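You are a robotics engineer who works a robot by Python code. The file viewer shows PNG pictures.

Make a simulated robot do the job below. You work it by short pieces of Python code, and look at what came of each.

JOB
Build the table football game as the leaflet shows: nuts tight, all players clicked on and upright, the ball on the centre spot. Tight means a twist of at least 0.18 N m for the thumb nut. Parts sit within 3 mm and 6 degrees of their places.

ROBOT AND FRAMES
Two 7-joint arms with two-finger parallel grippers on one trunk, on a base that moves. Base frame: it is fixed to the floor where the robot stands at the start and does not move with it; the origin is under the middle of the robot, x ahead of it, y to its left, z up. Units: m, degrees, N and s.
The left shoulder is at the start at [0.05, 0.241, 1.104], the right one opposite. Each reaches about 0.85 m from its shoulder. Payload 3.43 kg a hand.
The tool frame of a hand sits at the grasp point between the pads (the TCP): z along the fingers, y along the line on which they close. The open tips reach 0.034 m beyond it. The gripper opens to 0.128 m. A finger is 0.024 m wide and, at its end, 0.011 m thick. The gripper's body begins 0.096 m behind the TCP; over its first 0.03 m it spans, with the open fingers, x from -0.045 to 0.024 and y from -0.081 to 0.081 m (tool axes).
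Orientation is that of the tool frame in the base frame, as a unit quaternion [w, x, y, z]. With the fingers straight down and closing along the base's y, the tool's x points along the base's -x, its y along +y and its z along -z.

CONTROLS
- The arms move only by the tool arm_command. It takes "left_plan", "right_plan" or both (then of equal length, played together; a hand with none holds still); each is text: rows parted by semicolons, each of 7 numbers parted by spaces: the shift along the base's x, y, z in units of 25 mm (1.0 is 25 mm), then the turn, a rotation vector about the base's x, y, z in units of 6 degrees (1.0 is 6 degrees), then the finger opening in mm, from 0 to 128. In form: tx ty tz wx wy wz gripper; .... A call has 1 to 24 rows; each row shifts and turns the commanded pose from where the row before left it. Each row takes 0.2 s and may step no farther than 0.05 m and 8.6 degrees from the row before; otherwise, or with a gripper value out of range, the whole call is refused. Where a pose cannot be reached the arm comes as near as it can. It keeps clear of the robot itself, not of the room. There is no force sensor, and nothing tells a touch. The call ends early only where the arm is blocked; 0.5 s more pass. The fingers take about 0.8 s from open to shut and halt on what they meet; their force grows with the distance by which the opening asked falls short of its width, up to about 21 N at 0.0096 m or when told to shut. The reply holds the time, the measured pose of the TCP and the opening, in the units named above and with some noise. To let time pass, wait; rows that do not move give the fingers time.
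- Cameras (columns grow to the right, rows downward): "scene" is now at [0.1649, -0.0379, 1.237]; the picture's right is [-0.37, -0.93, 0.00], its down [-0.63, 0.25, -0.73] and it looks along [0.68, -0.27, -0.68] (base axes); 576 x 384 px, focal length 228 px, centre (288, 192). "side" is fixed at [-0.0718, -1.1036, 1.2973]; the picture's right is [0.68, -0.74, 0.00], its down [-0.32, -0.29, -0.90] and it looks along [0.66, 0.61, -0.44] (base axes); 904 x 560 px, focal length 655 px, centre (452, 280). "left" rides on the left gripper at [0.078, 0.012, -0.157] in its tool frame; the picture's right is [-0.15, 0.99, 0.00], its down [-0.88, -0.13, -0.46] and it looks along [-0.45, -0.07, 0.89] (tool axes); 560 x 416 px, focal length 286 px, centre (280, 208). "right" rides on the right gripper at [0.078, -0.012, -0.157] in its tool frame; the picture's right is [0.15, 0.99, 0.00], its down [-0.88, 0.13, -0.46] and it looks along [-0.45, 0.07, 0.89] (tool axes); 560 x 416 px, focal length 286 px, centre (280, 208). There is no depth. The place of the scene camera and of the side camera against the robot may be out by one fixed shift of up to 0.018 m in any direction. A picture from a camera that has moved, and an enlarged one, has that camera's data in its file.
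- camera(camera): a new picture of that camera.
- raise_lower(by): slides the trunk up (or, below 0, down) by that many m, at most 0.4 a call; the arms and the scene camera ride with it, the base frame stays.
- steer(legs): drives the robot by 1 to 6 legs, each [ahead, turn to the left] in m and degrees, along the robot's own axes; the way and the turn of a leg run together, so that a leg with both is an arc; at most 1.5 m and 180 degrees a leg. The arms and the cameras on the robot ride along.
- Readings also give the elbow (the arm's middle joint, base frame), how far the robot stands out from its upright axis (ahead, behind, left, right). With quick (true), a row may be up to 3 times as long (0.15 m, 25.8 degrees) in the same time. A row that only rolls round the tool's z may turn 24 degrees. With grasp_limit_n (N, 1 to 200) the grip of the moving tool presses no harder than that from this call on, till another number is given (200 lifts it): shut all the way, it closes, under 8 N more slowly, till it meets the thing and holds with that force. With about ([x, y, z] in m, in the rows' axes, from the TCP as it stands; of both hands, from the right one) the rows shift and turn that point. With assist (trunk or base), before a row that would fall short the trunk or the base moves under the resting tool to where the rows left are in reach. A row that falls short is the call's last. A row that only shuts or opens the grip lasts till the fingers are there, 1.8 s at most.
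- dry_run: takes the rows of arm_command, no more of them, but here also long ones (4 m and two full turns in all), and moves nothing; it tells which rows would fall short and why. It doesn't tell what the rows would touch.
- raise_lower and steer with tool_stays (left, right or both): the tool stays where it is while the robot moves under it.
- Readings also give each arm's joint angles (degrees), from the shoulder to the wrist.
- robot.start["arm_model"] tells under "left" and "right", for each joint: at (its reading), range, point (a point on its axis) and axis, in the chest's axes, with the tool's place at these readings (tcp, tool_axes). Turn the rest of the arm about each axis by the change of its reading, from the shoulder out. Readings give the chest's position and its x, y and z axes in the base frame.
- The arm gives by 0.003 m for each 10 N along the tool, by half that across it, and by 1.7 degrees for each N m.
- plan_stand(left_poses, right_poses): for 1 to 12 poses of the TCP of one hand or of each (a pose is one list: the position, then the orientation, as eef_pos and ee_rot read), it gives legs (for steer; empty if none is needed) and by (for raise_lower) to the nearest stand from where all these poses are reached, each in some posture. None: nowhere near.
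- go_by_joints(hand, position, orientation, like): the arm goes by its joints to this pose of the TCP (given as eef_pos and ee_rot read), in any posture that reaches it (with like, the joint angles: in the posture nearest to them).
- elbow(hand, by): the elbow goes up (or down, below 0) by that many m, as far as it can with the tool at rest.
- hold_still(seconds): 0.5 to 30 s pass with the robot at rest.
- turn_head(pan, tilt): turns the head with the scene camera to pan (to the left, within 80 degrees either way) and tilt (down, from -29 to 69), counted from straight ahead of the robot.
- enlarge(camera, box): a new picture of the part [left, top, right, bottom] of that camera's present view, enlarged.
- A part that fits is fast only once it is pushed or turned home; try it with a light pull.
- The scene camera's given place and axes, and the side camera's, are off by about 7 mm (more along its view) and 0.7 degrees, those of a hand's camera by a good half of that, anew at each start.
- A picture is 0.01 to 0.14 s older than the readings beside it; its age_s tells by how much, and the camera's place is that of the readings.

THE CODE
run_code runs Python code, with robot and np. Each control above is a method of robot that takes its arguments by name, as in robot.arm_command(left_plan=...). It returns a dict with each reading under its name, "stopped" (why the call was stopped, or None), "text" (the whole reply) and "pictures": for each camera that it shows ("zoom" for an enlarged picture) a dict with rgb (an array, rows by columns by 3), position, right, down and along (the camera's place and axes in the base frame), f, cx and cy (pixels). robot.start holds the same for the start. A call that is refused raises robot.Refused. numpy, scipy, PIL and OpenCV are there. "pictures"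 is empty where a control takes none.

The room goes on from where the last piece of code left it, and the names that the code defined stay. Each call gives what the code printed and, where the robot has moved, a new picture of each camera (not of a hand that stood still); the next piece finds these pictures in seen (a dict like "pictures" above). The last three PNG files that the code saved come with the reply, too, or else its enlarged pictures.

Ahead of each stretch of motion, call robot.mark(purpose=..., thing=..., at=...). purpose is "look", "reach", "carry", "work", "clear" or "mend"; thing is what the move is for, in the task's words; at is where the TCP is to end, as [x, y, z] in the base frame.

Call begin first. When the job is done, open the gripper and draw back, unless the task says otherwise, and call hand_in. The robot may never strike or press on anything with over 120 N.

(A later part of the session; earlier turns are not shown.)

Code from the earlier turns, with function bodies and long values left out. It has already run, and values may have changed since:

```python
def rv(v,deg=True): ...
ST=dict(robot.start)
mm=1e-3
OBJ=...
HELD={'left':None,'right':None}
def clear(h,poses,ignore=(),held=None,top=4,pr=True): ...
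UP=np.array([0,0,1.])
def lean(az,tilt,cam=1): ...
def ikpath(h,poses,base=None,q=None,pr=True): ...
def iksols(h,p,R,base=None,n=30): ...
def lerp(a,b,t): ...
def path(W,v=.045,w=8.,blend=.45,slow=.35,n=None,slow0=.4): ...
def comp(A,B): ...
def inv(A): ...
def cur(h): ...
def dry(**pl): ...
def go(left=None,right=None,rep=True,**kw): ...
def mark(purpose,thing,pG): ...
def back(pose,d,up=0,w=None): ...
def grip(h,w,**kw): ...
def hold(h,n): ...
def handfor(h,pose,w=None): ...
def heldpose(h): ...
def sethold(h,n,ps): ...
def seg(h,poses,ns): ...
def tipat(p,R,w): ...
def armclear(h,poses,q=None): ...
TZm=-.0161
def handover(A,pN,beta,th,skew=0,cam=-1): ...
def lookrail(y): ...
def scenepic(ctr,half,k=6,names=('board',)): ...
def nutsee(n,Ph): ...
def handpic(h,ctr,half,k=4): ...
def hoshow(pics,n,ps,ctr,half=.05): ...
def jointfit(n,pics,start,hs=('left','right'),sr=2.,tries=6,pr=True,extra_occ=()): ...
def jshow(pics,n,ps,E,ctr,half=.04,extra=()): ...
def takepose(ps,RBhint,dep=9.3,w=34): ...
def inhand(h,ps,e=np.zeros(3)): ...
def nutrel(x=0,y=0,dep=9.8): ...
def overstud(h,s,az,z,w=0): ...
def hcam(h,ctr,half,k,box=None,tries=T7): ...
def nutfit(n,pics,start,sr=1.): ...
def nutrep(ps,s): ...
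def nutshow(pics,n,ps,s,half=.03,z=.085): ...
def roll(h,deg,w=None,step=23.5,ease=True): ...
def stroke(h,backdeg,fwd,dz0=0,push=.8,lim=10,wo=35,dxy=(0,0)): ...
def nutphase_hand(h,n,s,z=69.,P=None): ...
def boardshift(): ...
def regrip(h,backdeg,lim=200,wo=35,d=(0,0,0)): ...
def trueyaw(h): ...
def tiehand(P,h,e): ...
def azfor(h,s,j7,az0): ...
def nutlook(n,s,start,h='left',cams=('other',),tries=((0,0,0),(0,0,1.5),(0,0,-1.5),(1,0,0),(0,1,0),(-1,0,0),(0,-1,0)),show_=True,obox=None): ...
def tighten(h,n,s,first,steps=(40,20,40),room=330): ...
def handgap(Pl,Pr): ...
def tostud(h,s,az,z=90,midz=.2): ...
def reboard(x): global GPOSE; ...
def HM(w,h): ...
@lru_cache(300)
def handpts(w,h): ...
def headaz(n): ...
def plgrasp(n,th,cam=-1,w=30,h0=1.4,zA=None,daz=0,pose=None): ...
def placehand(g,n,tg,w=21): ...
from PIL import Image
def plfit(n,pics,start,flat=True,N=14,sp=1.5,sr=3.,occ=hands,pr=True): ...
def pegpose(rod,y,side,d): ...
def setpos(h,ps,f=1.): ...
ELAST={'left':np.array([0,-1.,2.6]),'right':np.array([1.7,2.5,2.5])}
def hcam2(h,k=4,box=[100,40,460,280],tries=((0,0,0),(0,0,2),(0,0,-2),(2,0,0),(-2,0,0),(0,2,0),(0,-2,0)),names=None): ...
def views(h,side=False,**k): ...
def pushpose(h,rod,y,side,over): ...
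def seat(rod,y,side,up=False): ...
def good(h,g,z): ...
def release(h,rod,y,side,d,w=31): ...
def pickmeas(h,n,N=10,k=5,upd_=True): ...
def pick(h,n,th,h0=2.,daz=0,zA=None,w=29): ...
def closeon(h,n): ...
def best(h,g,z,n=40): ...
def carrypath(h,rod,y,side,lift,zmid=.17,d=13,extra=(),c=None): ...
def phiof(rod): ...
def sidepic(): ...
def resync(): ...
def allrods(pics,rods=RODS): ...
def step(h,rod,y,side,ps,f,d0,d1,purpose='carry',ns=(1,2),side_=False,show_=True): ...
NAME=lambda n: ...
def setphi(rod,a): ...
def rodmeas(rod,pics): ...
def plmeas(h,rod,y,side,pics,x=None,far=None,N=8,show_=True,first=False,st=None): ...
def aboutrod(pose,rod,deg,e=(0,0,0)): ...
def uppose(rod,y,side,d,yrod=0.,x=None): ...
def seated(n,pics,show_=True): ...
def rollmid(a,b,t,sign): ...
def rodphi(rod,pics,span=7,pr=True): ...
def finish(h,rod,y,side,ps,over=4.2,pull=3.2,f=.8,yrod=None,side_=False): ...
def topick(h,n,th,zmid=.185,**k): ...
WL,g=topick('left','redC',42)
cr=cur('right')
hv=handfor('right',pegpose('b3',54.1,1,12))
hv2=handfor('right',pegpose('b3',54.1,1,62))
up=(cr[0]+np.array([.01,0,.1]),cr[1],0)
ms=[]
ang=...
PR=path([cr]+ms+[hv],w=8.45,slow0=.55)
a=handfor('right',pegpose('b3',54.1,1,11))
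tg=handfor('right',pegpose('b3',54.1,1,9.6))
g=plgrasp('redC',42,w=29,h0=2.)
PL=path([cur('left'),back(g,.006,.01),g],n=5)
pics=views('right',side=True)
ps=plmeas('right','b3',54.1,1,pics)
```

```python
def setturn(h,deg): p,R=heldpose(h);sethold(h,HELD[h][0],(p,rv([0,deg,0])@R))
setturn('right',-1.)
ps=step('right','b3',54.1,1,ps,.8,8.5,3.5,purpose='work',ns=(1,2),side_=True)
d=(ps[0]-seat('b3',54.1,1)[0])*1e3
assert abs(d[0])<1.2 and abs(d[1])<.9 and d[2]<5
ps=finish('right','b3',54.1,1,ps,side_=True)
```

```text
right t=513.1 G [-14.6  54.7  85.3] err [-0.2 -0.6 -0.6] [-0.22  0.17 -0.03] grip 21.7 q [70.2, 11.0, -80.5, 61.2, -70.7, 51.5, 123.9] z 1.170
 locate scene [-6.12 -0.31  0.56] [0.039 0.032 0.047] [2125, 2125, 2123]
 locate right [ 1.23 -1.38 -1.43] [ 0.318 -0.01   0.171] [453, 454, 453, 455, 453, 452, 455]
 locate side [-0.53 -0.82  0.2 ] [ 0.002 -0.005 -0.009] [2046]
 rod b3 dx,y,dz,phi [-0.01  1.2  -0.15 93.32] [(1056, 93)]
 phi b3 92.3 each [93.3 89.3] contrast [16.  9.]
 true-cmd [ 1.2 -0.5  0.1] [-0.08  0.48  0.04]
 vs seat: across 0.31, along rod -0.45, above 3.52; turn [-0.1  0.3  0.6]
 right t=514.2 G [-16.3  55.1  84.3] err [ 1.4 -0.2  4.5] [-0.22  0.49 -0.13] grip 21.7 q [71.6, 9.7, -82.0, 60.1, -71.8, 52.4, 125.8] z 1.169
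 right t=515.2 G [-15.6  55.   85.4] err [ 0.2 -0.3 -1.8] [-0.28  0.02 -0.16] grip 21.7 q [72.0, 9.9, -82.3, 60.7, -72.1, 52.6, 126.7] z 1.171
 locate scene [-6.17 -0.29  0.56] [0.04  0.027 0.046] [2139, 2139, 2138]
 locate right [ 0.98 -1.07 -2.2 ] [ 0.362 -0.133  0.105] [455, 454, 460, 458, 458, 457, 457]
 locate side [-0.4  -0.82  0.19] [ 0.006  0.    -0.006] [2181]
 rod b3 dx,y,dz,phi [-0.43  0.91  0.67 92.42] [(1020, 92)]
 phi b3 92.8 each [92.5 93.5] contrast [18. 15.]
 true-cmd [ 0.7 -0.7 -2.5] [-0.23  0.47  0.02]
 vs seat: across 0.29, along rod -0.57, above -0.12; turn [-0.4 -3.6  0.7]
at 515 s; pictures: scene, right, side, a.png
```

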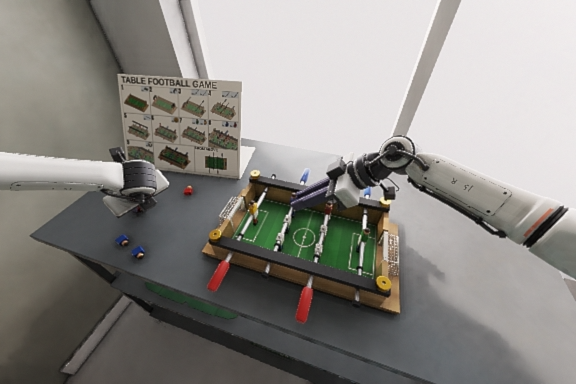

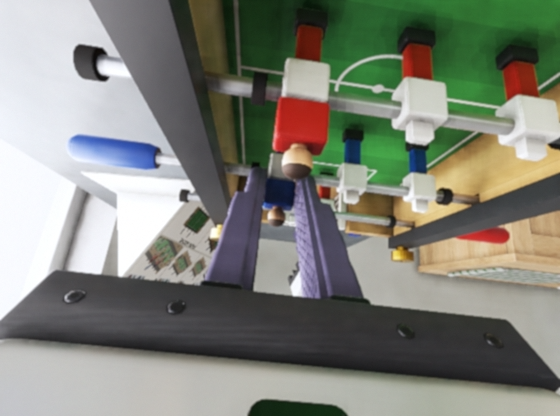

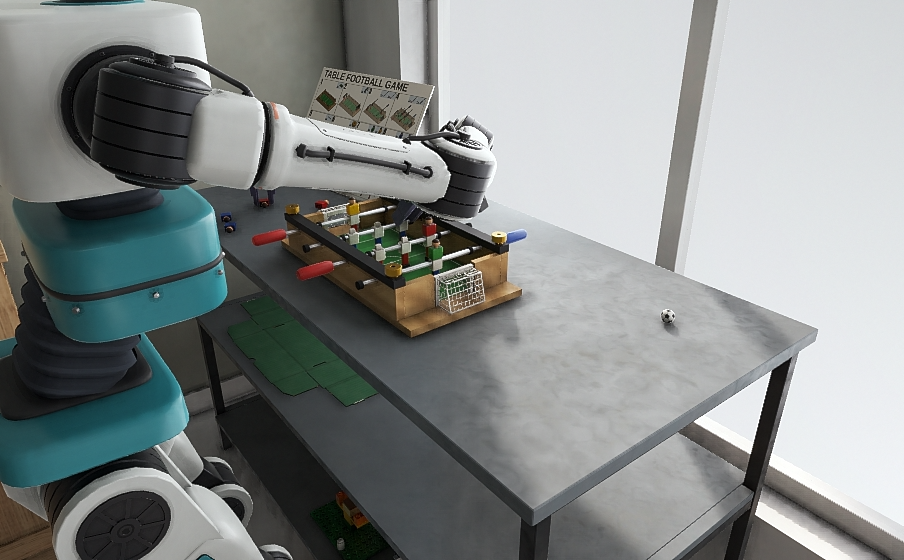

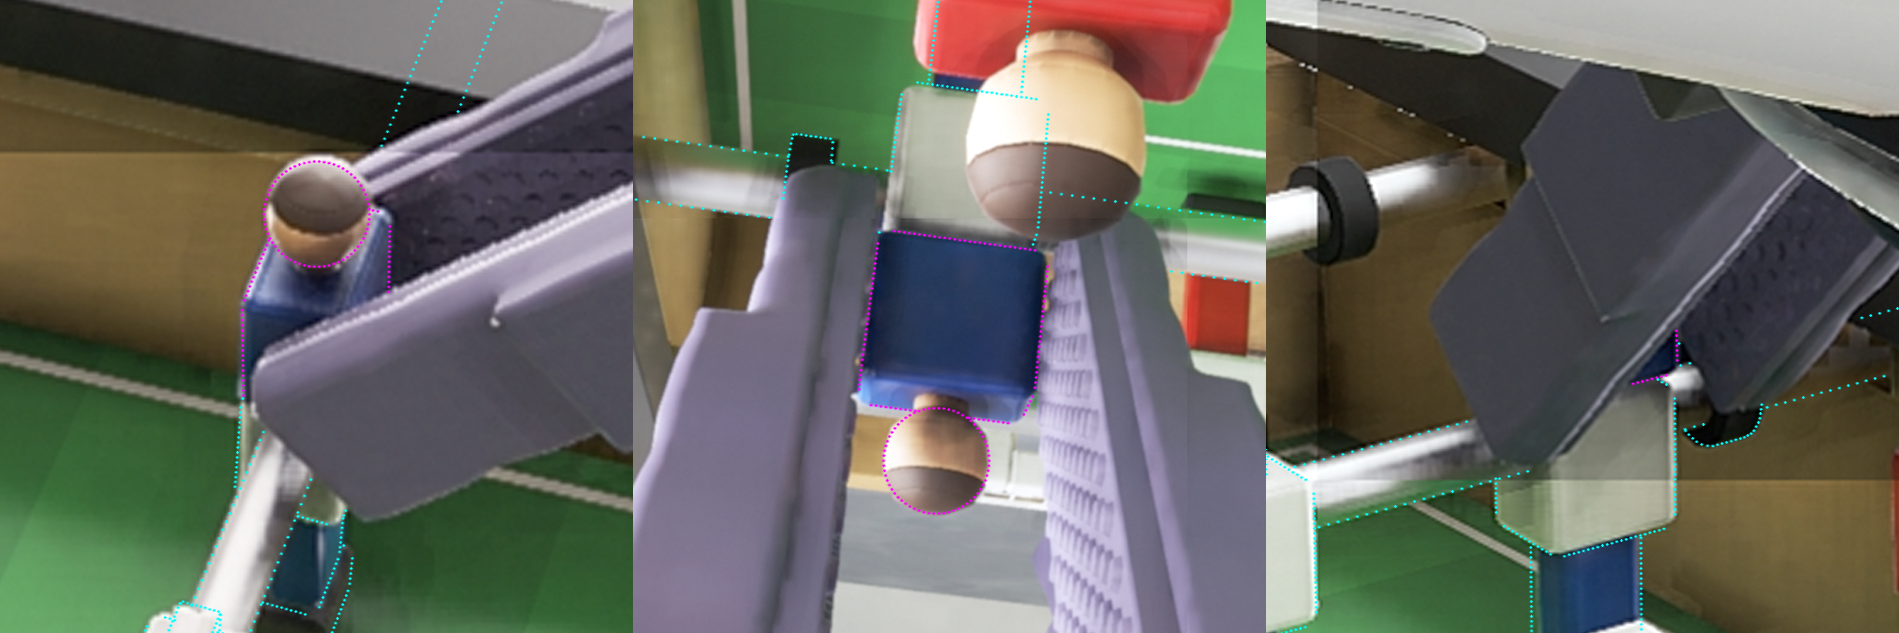

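```python
mark('clear','blue player',cur('right')[0])
release('right','b3',54.1,1,[-.3,-.4,-2.6])
def ballgrasp(az,th,w=34,h0=1.8,xo=4.):
    R=lean(az,th,-1);t=np.radians(th);c=OBJ['ball'][1]*[1,1,0]+[0,0,TZm+.011];d=(11-h0-(12-xo)*np.sin(t))/np.cos(t)
    return (c-R@np.array([-xo,0,34-d])*mm,R,w),d
for az in(-95,-120,-145):
  for th in(25,32,40):
    gb,d=ballgrasp(az,th);print(az,th,round(d,1),best('right',gb,1.17,12))
for caz in(0,180):
    print(caz,best('right',tipat([0,0,.005],lean(caz,0,1),22),1.17,20),[s for s in iksols('right',*tipat([0,0,.005],lean(caz,0,1),22)[:2],n=10)][:3])
Image.new('RGB',(8,8)).save('t.png')
```

```text
right t=516.3 G [-16.1  55.   85.1] err [0.  0.1 0.5] [-0.25  0.05 -0.09] grip 30.4 q [72.0, 9.7, -82.3, 60.4, -72.1, 52.6, 126.6] z 1.171
-95 25 6.4 (array([  63.,   17.,  -32.,   32., -148.,   65.,    7.]), np.float64(16.0))
-95 32 5.8 (array([  91.,   26., -136.,   48.,  -74.,   30.,   31.]), np.float64(11.0))
-95 40 5.3 (array([  89.,   32., -128.,   59., -109.,   26.,   57.]), np.float64(19.0))
-120 25 6.4 (array([  84.,   12., -130.,   22.,  -72.,   51.,   45.]), np.float64(17.0))
-120 32 5.8 (array([  64.,   20.,  -56.,   41., -149.,   65.,   51.]), np.float64(15.0))
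-120 40 5.3 (array([  84.,   24., -119.,   52., -120.,   47.,   83.]), np.float64(28.0))
-145 25 6.4 None
-145 32 5.8 None
-145 40 5.3 None
0 None [array([  72.,  -12.,  -81.,   52., -111.,   89.,  152.]), array([  55.,  -20.,  -45.,   52.,   27., -103.,  -41.])]
180 None [array([  63.,  -15.,  -62.,   52., -132.,   98.,  -34.]), array([  99.,  -20., -133.,   52.,  -51.,   62.,  -33.]), array([  96.,  -17., -127.,   51.,  121.,  -65.,  150.])]
at 516 s; pictures: scene, right, side, t.png
```

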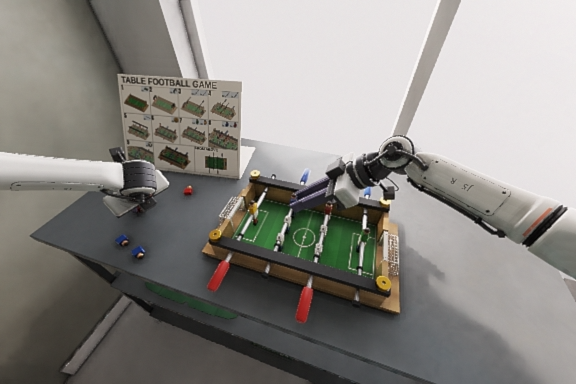

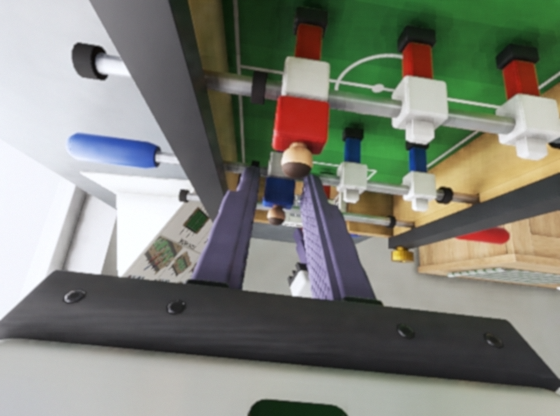

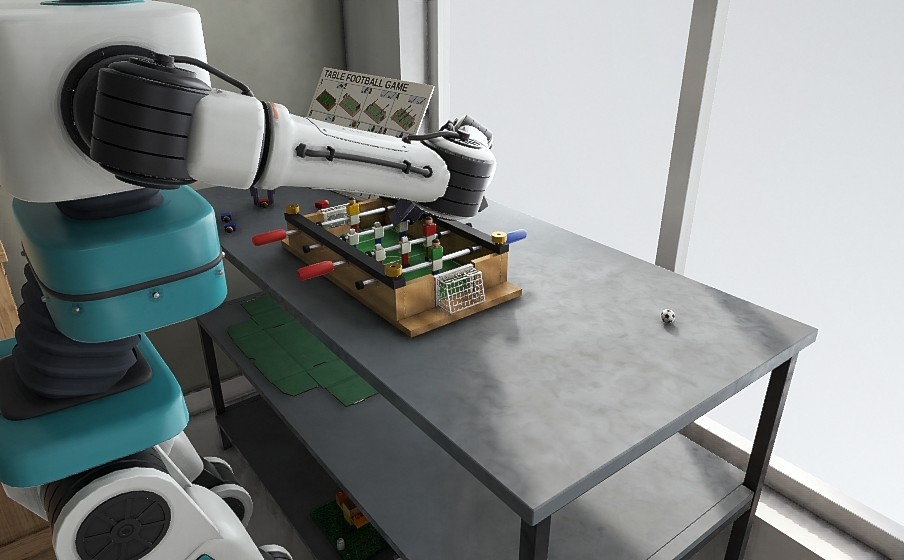

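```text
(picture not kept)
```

```python
gb,_=ballgrasp(-110,35);cr=cur('right');wait=back(gb,.03,.17);u=back(cr,.02,.06);m=lerp(u,wait,.45);m=(m[0]*[1,1,0]+[0,0,.21],m[1],34)
PR=path([cr,u,m,wait],n=19);PL=carrypath('left','r3',0,-1,.11,zmid=.19,d=12)
print(len(PR),len(PL));ikpath('left',PL);ikpath('right',PR);d1=clear('left',PL[3:-1]);d2=clear('right',PR);armclear('left',PL);armclear('right',PR);handgap(PL,PR)
ok=dry(left=PL) and dry(right=PR);assert ok and d1>.008 and d2>.003
mark('carry','red player to the red three-player rod',PL[-1][0])
go(left=PL,right=PR)
ELAST['left']=np.array([0,-2.5,1.3])
pics=views('left',side=True);seated('blueC',[pics[0],pics[2]],False);seated('redB',[pics[0],pics[2]],False);ps=plmeas('left','r3',0,-1,pics,first=True)
```

```text
19 16
 ik left maxerr 0.0@0 end [ 70.  46. -83.  90. -63.  53. 118.] min j4 90 j7 107..125 j6 53..93
 ik right maxerr 0.0@1 end [  99.   37. -100.   67. -110.   67.   56.] min j4 57 j7 56..131 j6 53..81
 clear left ['fing-r3 18@11', 'held-r3 23@11', 'fing-redB 27@11', 'held-redB 34@11']
 clear right ['fing-blueC 5@0', 'fing-b3 12@0', 'fing-rail1 15@0', 'fing-board 19@0']
 arm clear (np.float64(0.12796861164588813), 'room', 2)
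 arm clear (np.float64(0.15124720718597012), 'rail1', 0)
 hand gap [277 288 314 339 353 356 358 359 350 342 330 319 307 301 329 351 361 369 374]
 dry: every row is in reach
 dry: every row is in reach
 left t=520.5 G [14.1 -2.  97.7] err [-2.1 -1.3  0.7] [ 0.2  -0.39 -0.05] grip 21.6 q [79.1, 46.4, -96.0, 90.4, -52.7, 47.5, 112.4] z 1.171
 right t=520.5 G [423.  208.3 217.2] err [ 0.2 -1.1  2.2] [-0.29 -0.28 -0.2 ] grip 33.7 q [99.6, 36.7, -100.6, 67.3, -109.5, 67.5, 56.0] z 1.171
 locate scene [-6.04 -0.39  0.46] [0.037 0.038 0.043] [1933, 1933, 1932]
 locate left [-1.59 -0.86  1.88] [ 0.033 -0.083  0.087] [538, 538, 538, 535, 538, 537, 541]
 locate side [-0.39 -0.72  0.36] [-0.001  0.007 -0.009] [2213]
 rod b3 dx,y,dz,phi [-0.44  0.86 -0.14 91.94] [(574, 92)]
 phi b3 92.3 each [92.3] contrast [12.]
  blueC vs seat: across 0.61, along rod -0.54, above 0.24; turn [ 0.6 -0.4  1. ] tilt 2.0
 rod r3 dx,y,dz,phi [-0.38 -0.11 -0.03 89.45] [(679, 89)]
 phi r3 87.5 each [87.5] contrast [10.]
  redB vs seat: across 0.00, along rod 0.15, above -0.11; turn [ 0.8 -1.8  1.3] tilt 1.0
 rod r3 dx,y,dz,phi [-0.51  0.17 -0.18 90.71] [(1054, 91)]
 phi r3 89.9 each [89.5 91. ] contrast [12. 30.]
 true-cmd [-1.1 -1.9  2. ] [ 0.23 -0.27  0.1 ]
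 vs seat: across -1.20, along rod -1.95, above 14.30; turn [ 0.1  0.1 -0.1]
at 521 s; pictures: scene, right, left, side, a.png
```

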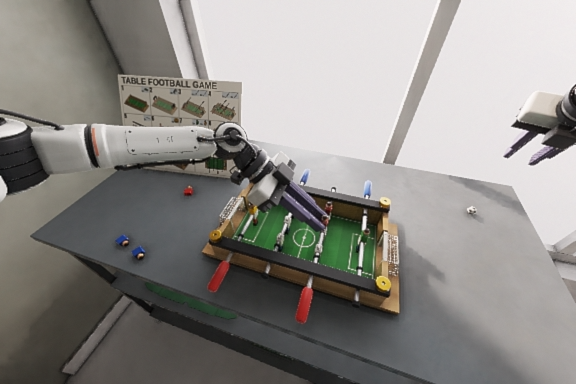

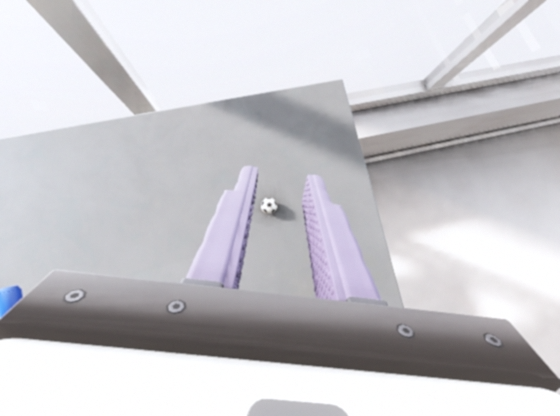

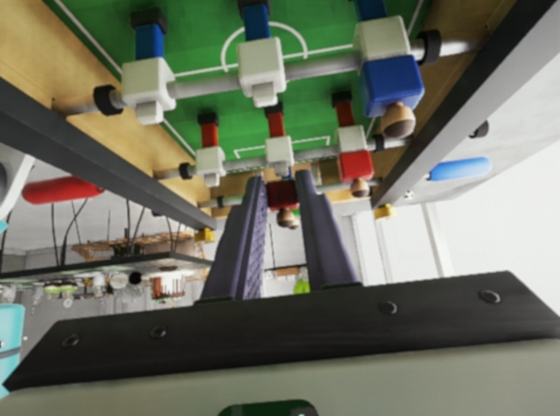

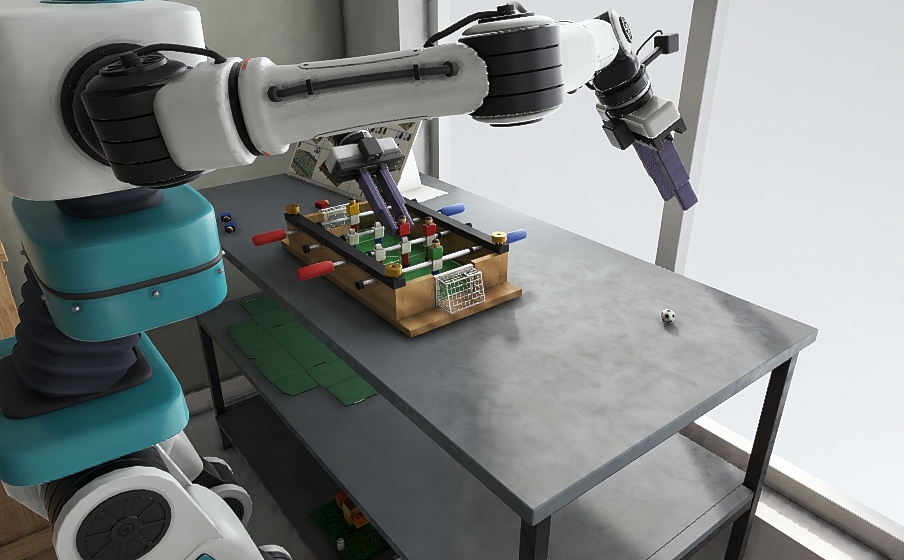

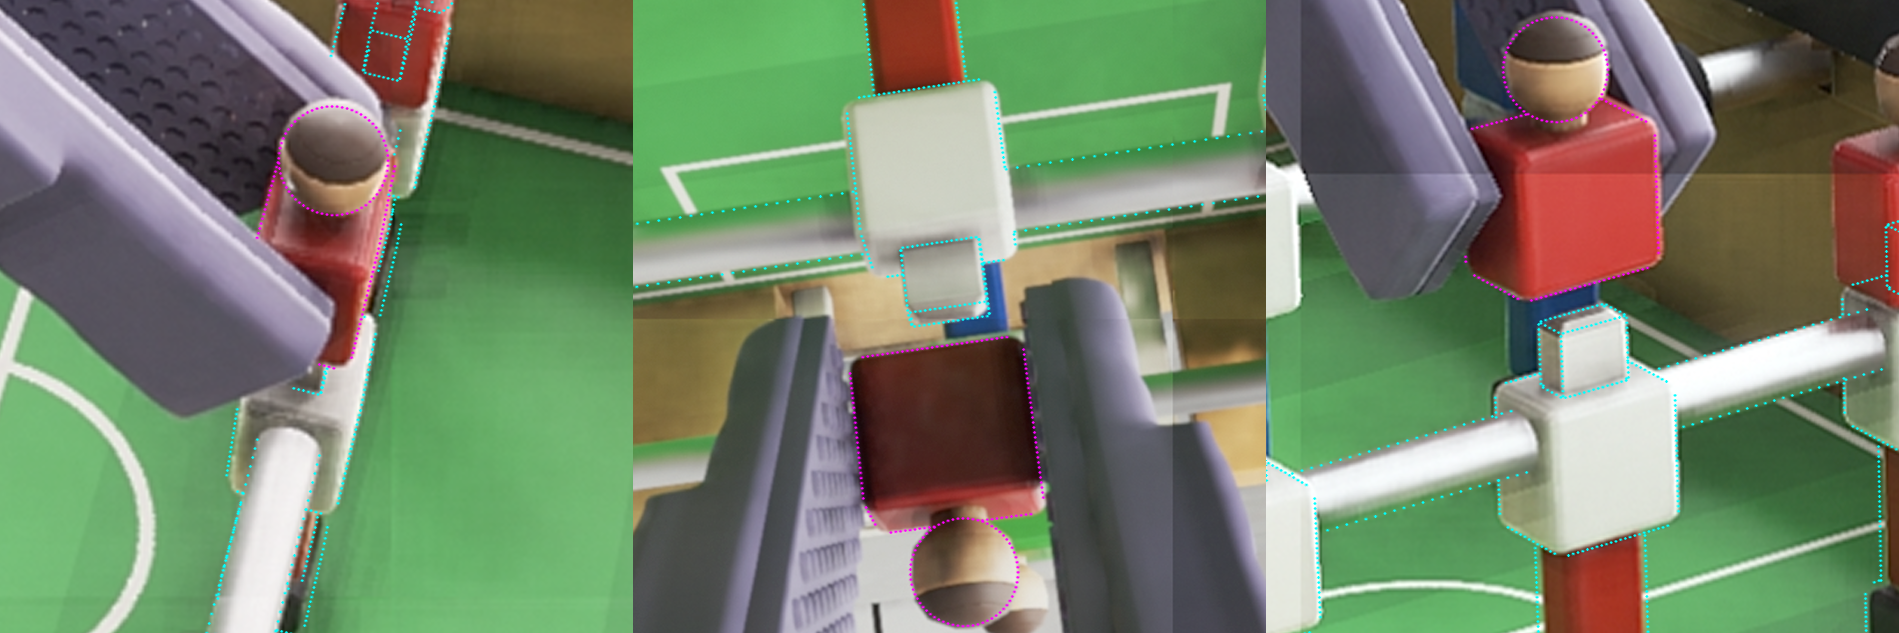

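```python
def offs(ps,rod,y,side):
    s=seat(rod,y,side);d=(ps[0]-s[0])*1e3;z=s[1][:,2];return np.array([d@np.array([z[2],0,-z[0]]),d[1],d@z])
def align(h,rod,y,side,ps,side_=True):
    o=offs(ps,rod,y,side);al=np.array([-np.clip(o[0]*.2,-.4,.4),-np.clip(o[1]*.3,-.8,.8),.4])
    ps=step(h,rod,y,side,(ps[0]+al*mm,ps[1]),1.,min(11.5,o[2]-.5),9.6,side_=side_)
    o=offs(ps,rod,y,side);assert np.abs(o[:2]).max()<1.1,o
    ps=step(h,rod,y,side,ps,.8,8.9,3.5,purpose='work',ns=(1,2),side_=side_)
    o=offs(ps,rod,y,side);assert np.abs(o[:2]).max()<1.1 and o[2]<5,o
    return ps
ps=align('left','r3',0,-1,ps)
```

```text
left t=521.4 G [15.3  0.1 93.1] err [-2.  -0.5  1.2] [ 0.12 -0.44 -0.08] grip 21.6 q [78.5, 45.9, -96.0, 89.7, -52.7, 47.2, 111.9] z 1.171
 locate scene [-6.17 -0.33  0.54] [0.035 0.029 0.043] [1934, 1933, 1934]
 locate left [-1.28  0.17  0.74] [-0.147 -0.018  0.09 ] [489, 488, 488, 488, 489, 489, 489]
 locate side [-0.4  -0.72  0.37] [-0.001  0.007 -0.009] [2205]
 rod r3 dx,y,dz,phi [-0.47  0.24 -0.12 91.36] [(1062, 91)]
 phi r3 89.8 each [89.4 90.9] contrast [11. 38.]
 true-cmd [-0.9 -2.   2.3] [ 0.24 -0.43  0.06]
 vs seat: across -0.22, along rod -0.68, above 9.54; turn [ 0.2  0.1 -0.4]
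 left t=522.5 G [16.  -0.3 86.3] err [-1.4 -1.4  0.4] [ 0.04 -0.01 -0.01] grip 21.6 q [78.2, 45.4, -96.4, 89.3, -53.1, 46.8, 112.0] z 1.171
 locate scene [-6.17 -0.25  0.52] [0.036 0.027 0.043] [1936, 1936, 1936]
 locate left [-0.86  0.05  1.28] [-0.135 -0.014  0.06 ] [457, 456, 455, 456, 457, 458, 455]
 locate side [-0.41 -0.72  0.36] [-0.001  0.006 -0.009] [2203]
 rod r3 dx,y,dz,phi [-0.2   0.2  -0.16 88.68] [(1001, 89)]
 phi r3 89.4 each [89.8 88.3] contrast [ 9. 42.]
 true-cmd [-0.  -2.4  1.7] [ 0.15 -0.14  0.14]
 vs seat: across 0.27, along rod -0.55, above 2.90; turn [-0.   0.1 -0.2]
at 522 s; pictures: scene, left, side, a.png
```

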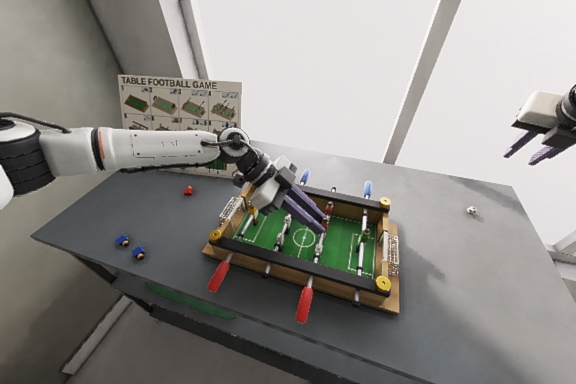

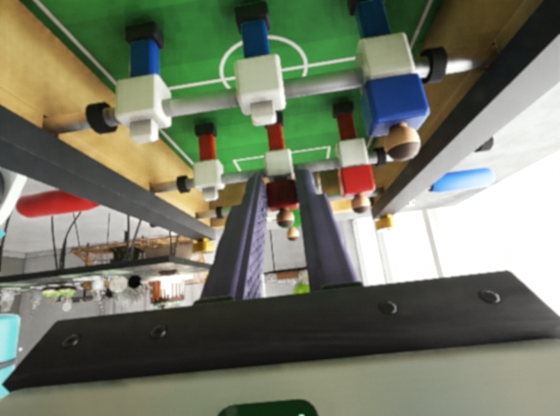

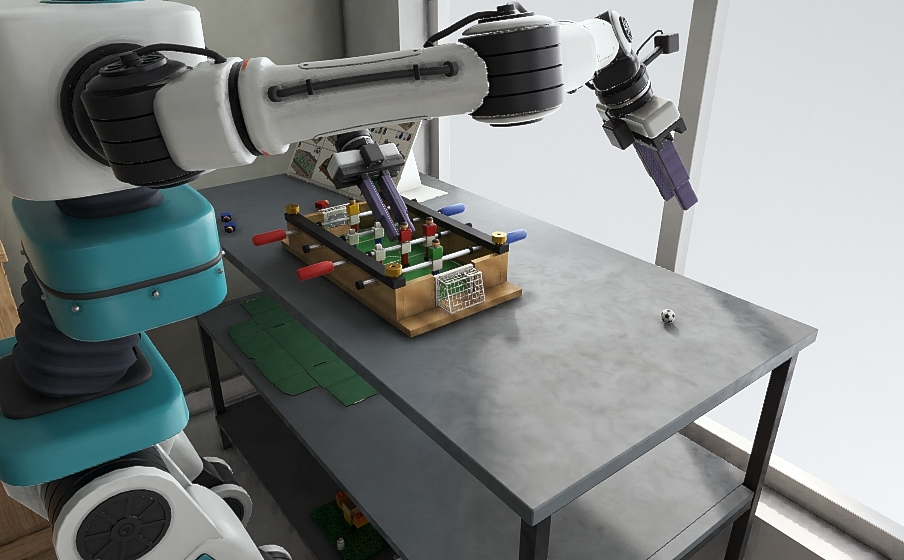

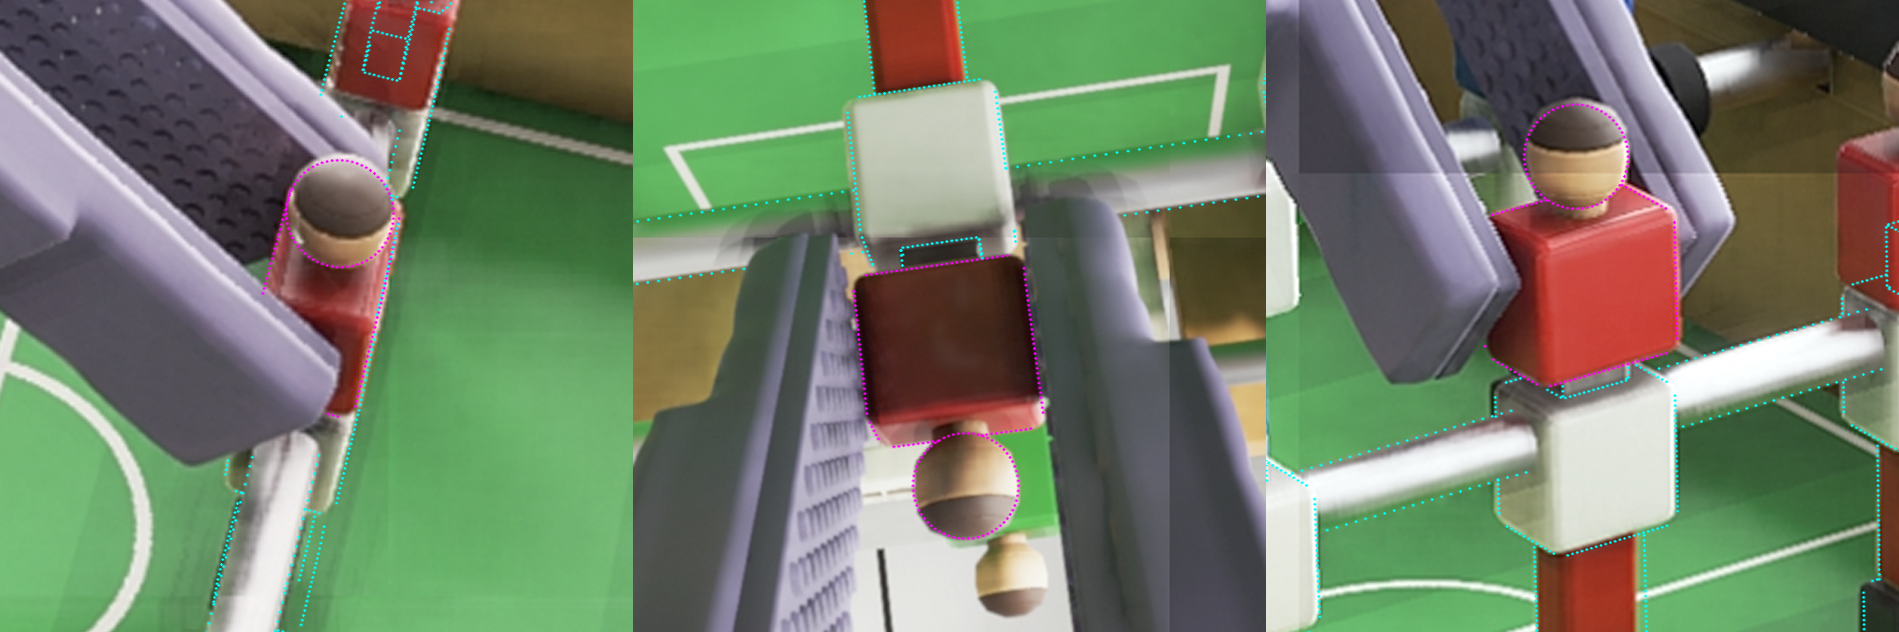

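```python
ps=finish('left','r3',0,-1,ps,side_=True,f=.7)
```

```text
left t=523.5 G [16.   0.9 83.5] err [-2.7 -0.5  4.8] [ 0.02 -0.54 -0.22] grip 21.6 q [77.0, 45.2, -95.8, 88.4, -52.4, 46.8, 110.4] z 1.171
 left t=524.5 G [15.7 -0.5 84.2] err [-1.2 -2.  -1.9] [-0.2  -0.01 -0.21] grip 21.6 q [77.7, 45.4, -96.2, 89.0, -52.9, 47.0, 111.4] z 1.170
 locate scene [-6.29 -0.19  0.58] [0.033 0.023 0.041] [1931, 1930, 1930]
 locate left [-1.44 -0.63  2.76] [-0.179 -0.13   0.052] [477, 477, 477, 477, 477, 479, 477]
 locate side [-0.41 -0.72  0.35] [-0.     0.006 -0.009] [2209]
 rod r3 dx,y,dz,phi [ 0.02  0.02  0.56 91.73] [(963, 92)]
 phi r3 90.1 each [89.5 92. ] contrast [ 9. 43.]
 true-cmd [ 0.2 -2.6 -1. ] [ 0.09 -0.2   0.1 ]
 vs seat: across 0.33, along rod -0.40, above -0.26; turn [-0.1 -0.2 -0.2]
at 524 s; pictures: scene, side, a.png
```

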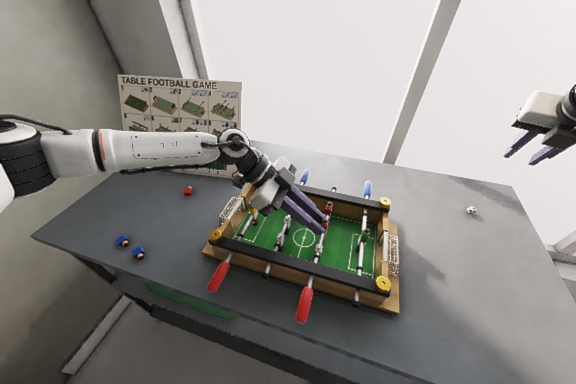

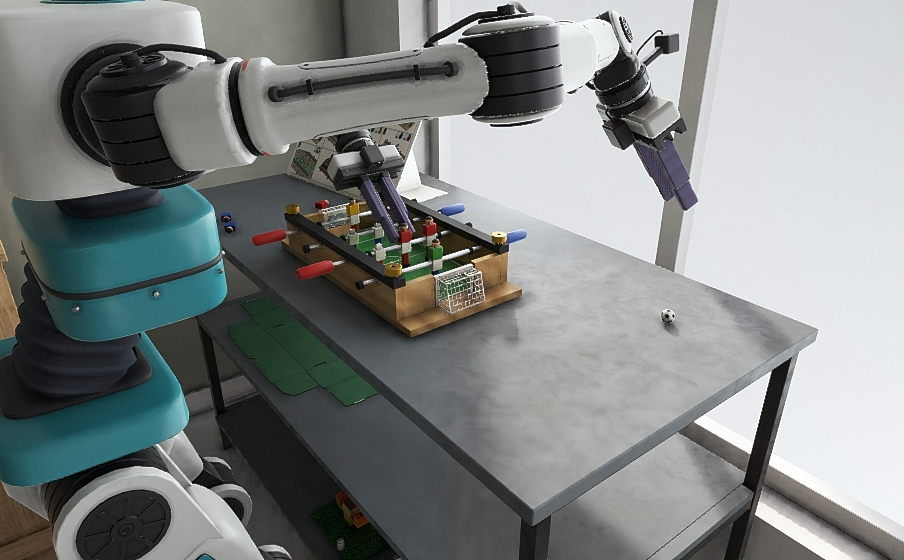

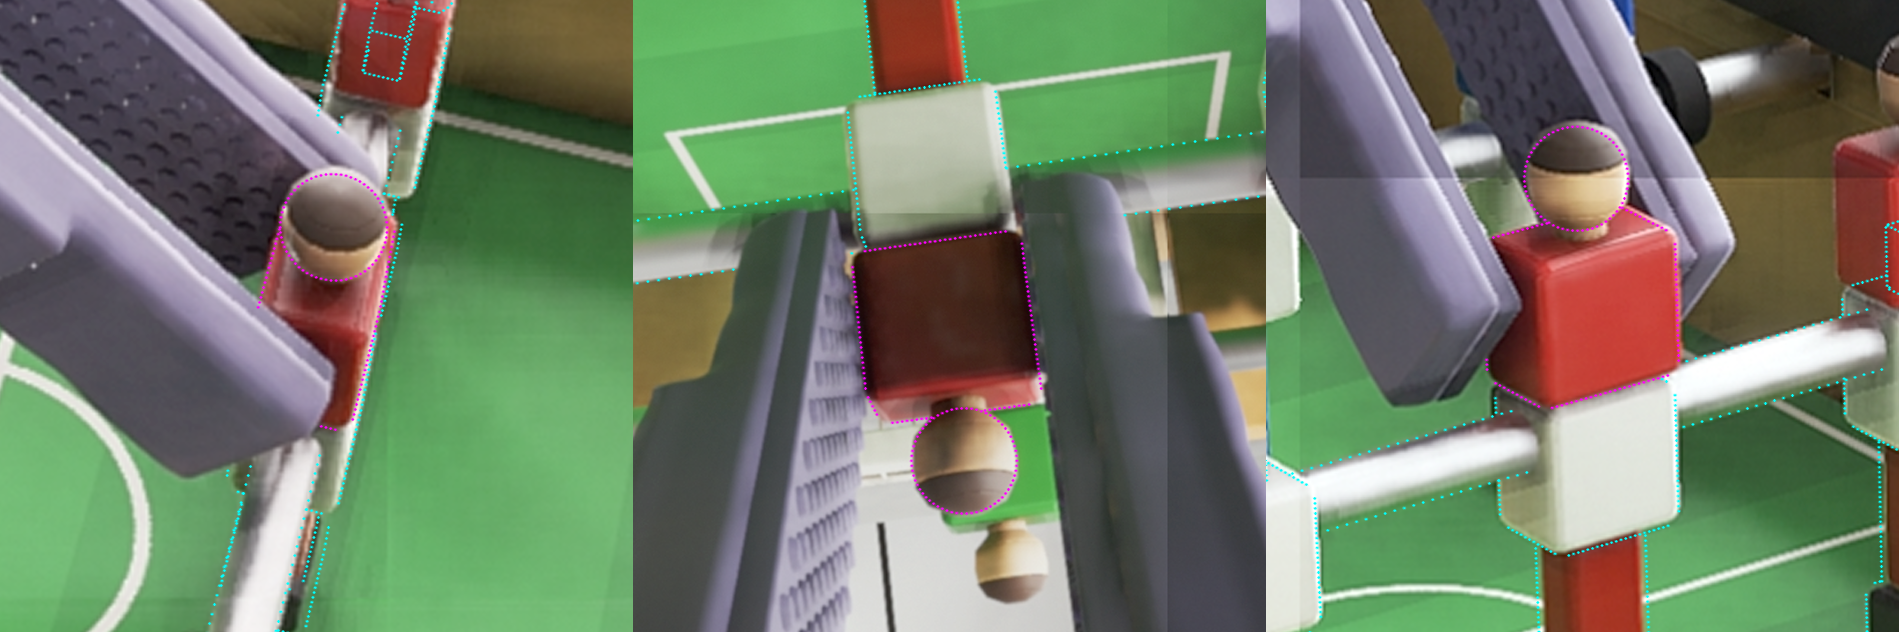

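```python
mark('clear','red player',cur('left')[0])
release('left','r3',0,-1,[.5,0,-2.4])
def vpinch(pose,w):
    p,R=pose;az=np.degrees(np.arctan2(R[1,2],R[0,2]));return tipat((p+R[:,2]*.008)*[1,1,0]+[0,0,TZm+.0022],lean(az,0,1),w)
gv=vpinch(OBJ['redA'][1:],32);hov=back(gv,.035)
c=cur('left');u=back(c,.03,.05);m=lerp(u,hov,.55);m=(m[0]*[1,1,0]+[0,0,.18],m[1],32)
PL=path([c,u,m,back(gv,.1),hov]);print(len(PL))
Q,E=ikpath('left',PL+[gv]);print(np.degrees(Q[::4]).round(0));clear('left',PL+[gv],top=6);armclear('left',PL+[gv]);dry(left=PL+[gv])
R2=rv([0,0,5-headaz('redA')])@OBJ['redA'][2];new=(np.array([-.47,-.01,-.009]),R2)
gv2=vpinch(new,22);g2=plgrasp('redA',45,cam=1,w=29,h0=2,pose=new)
P2=path([gv,back(lerp(gv,gv2,.5),.025),gv2])+path([gv2,g2]);Q,E=ikpath('left',P2,q=Q[-1]);clear('left',P2,ignore=('redA',),top=6)
ph=comp(seat('r3',-54.1,-1),comp(inv(new),g2[:2]))+(22,);print(ph[1][:,2].round(2),ph[1][:,0].round(2))
P3=path([g2,back(g2,0,.12),back(ph,0,.07),ph]);Q,E=ikpath('left',P3,q=Q[-1]);print(np.degrees(Q[::4]).round(0));clear('left',P3,ignore=('redA',),top=6)
Image.new('RGB',(8,8)).save('t.png')
```

```text
left t=525.5 G [15.9 -0.5 84.6] err [-1.5 -1.9  0.9] [0.03 0.01 0.07] grip 30.2 q [77.7, 45.3, -96.2, 88.9, -52.9, 46.9, 111.4] z 1.170
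15
 ik left maxerr 0.0@0 end [ 78.  50. -93.  49. -88.  76.  21.] min j4 49 j7 21..114 j6 49..94
[[ 80.  47. -95.  90. -53.  49. 113.]
 [ 88.  51. -90.  78. -57.  79.  93.]
 [ 93.  50. -92.  63. -72.  94.  57.]
 [ 88.  53. -94.  54. -87.  84.  23.]]
 clear left ['fing-table 2@15', 'fing-redA 5@15', 'fing-redC 7@0', 'fing-r3 15@0', 'fing-redB 15@0', 'fing-blueC 32@0']
 arm clear (np.float64(0.1479735558258597), 'rail1', 0)
 dry: every row is in reach
 ik left maxerr 0.0@22 end [  75.   52. -103.   76. -131.   91.  -51.] min j4 49 j7 -90..16 j6 76..91
 clear left ['fing-table -1@18', 'body-goal1 32@22', 'body-board 36@22']
[ 0.71  0.   -0.71] [0.71 0.   0.71]
 ik left maxerr 0.0@2 end [ 64.  51. -79. 104. -74.  52. -51.] min j4 79 j7 -56..-43 j6 52..104
[[  78.   53. -103.   79. -130.   94.  -52.]
 [  91.   58.  -95.   93. -111.  103.  -53.]
 [  89.   58.  -87.  100.  -88.   91.  -45.]
 [  78.   56.  -79.  106.  -74.   68.  -43.]
 [  64.   51.  -79.  104.  -74.   52.  -51.]]
 clear left ['fing-r3 1@16', 'fing-rail2 14@16', 'fing-redC 15@16', 'fing-board 18@16', 'fing-yellow 27@9', 'fing-table 28@0']
at 526 s; pictures: scene, left, side, t.png
```

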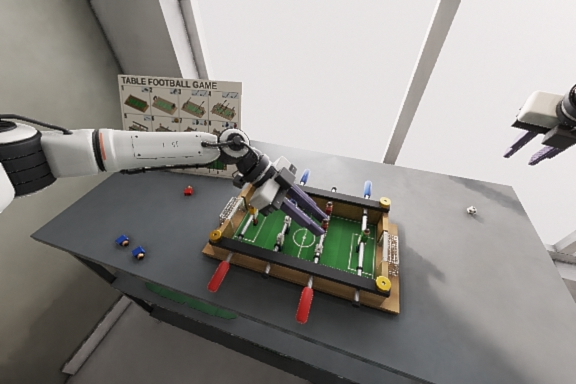

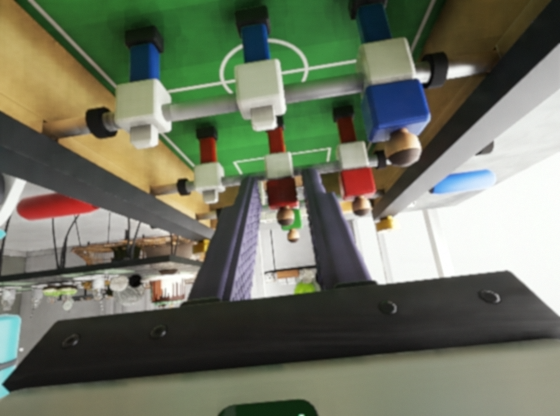

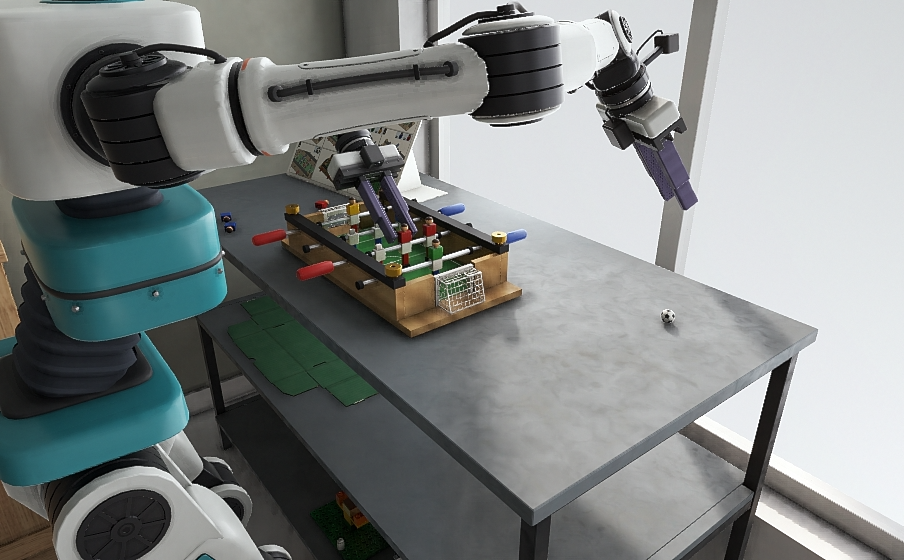

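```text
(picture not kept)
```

```python
mark('reach','red player',hov[0]);go(left=PL)
pickmeas('left','redA')
```

```text
left t=528.9 G [-393.9   56.5   55.5] err [-1.9 -2.1  0.4] [-0.19 -0.17  0.11] grip 31.6 q [85.6, 51.6, -100.1, 52.1, -83.5, 77.9, 22.0] z 1.169
   94 [ 0.7  4.2  0.3  0.  -0.   1. ]
   93 [ 0.7  4.2  0.2  0.  -0.   1.1]
   64 [ 1.   0.2 -0.  -0.   0.   3.4]
   64 [ 1.6  0.5  0.1  0.  -0.   3.6]
  redA [-388.1   55.4   -8.9] was [-389.    51.1   -9.2] az 112.7 was 111.8
at 529 s; pictures: scene, left, side, a.png
```

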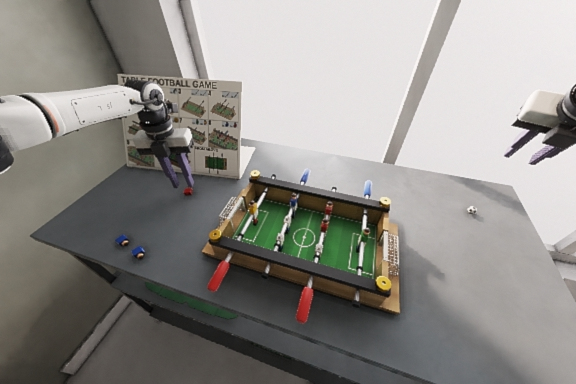

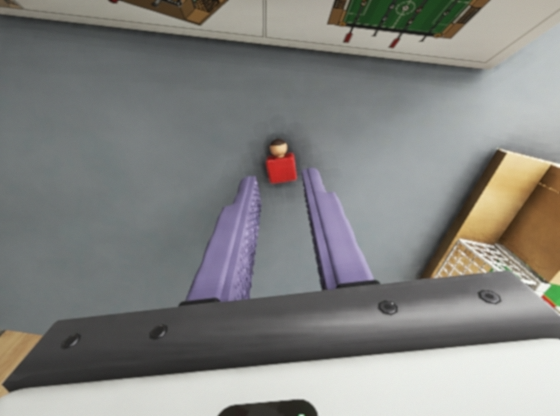

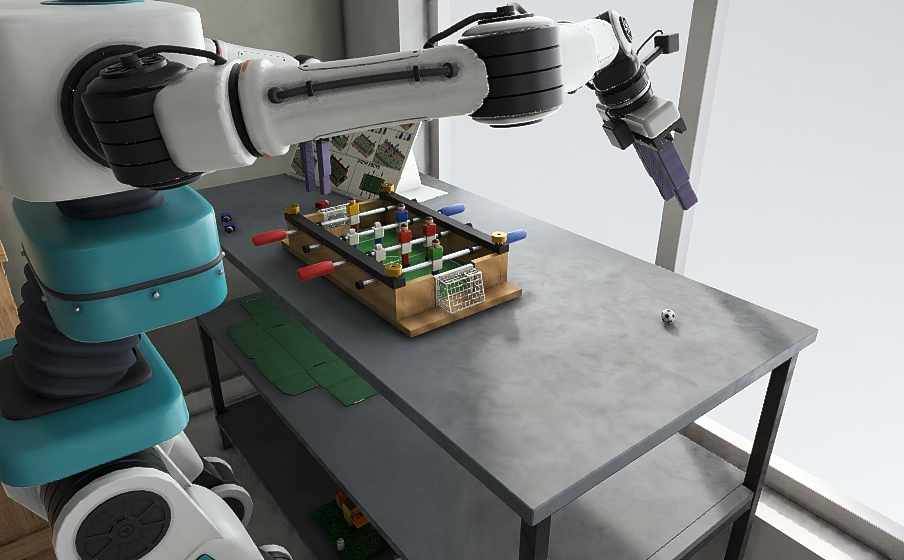

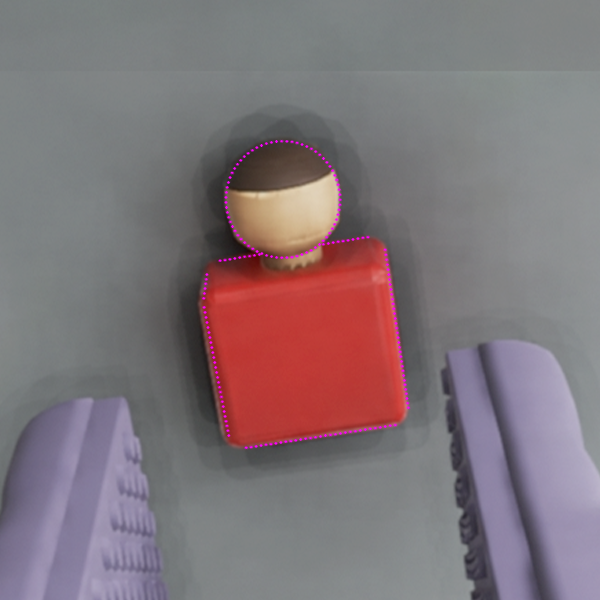

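```python
gv=vpinch((OBJ['redA'][1]-np.array([.3,.8,0])*mm,OBJ['redA'][2]),29)
mark('reach','red player',gv[0]);go(left=path([cur('left'),gv],n=4),rep=False);grip('left',0,grasp_limit_n=5,rep=False);grip('left',0,grasp_limit_n=12)
assert 19<ST['left_grip_width']*1e3<24
pickmeas('left','redA',N=6);hold('left','redA')
R2=rv([0,0,5-headaz('redA')])@OBJ['redA'][2];new=(np.array([-.47,-.01,-.009]),R2)
c=cur('left');d=handfor('left',new)
P2=path([c,back(lerp(c,d,.12),.014),back(lerp(c,d,.88),.014),(d[0]+UP*.0004,d[1],0)],w=8.4)
mark('carry','turn the red player on the table for a grip from its head side',d[0]);go(left=P2,rep=False)
grip('left',31,grasp_limit_n=200);OBJ['redA'][1:]=heldpose('left');OBJ['redA'][1][2]=-.009;HELD['left']=None
pickmeas('left','redA',N=8)
g2=plgrasp('redA',45,cam=1,w=30,h0=2.2);c=cur('left');m=lerp(c,g2,.5);m=(m[0]+UP*.007,m[1],31)
P3=path([c,m,g2]);clear('left',P3)
```

```text
left t=531.8 G [-392.1   61.5   20.3] err [-0.6 -0.5  0.2] [ 0.11  0.03 -0.4 ] grip 21.7 q [81.3, 48.9, -99.8, 47.6, -83.0, 74.0, 20.7] z 1.169
   107 [ 0.8 -1.3  0.2  0.   0.  -0. ]
   107 [ 0.8 -1.3  0.2  0.   0.  -0. ]
   107 [ 0.8 -1.3  0.2  0.   0.  -0. ]
   107 [ 0.8 -1.3  0.2  0.   0.  -0. ]
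  redA [-387.3   54.1   -8.8] was [-388.1   55.4   -9. ] az 112.7 was 112.7
 left t=536.0 G [-461.5   -9.    21.3] err [-0.3 -0.6  0.8] [-0.09  0.07 -0.06] grip 30.8 q [78.8, 63.7, -97.0, 58.3, -85.2, 72.9, -90.8] z 1.172
   117 [ 0.2 -0.2  0.4 -0.  -0.   0.7]
   116 [ 0.2 -0.3  0.4 -0.  -0.   0.7]
   116 [ 0.2 -0.3  0.4 -0.  -0.   0.8]
   115 [ 0.2 -0.2  0.4 -0.  -0.   0.7]
  redA [-469.8  -10.4   -8.6] was [-470.  -10.   -9.] az 5.7 was 5.0
 clear left ['fing-table 2@7', 'fing-redA 4@0', 'body-goal1 32@7', 'body-board 36@7']
at 536 s; pictures: scene, left, side, a.png
```

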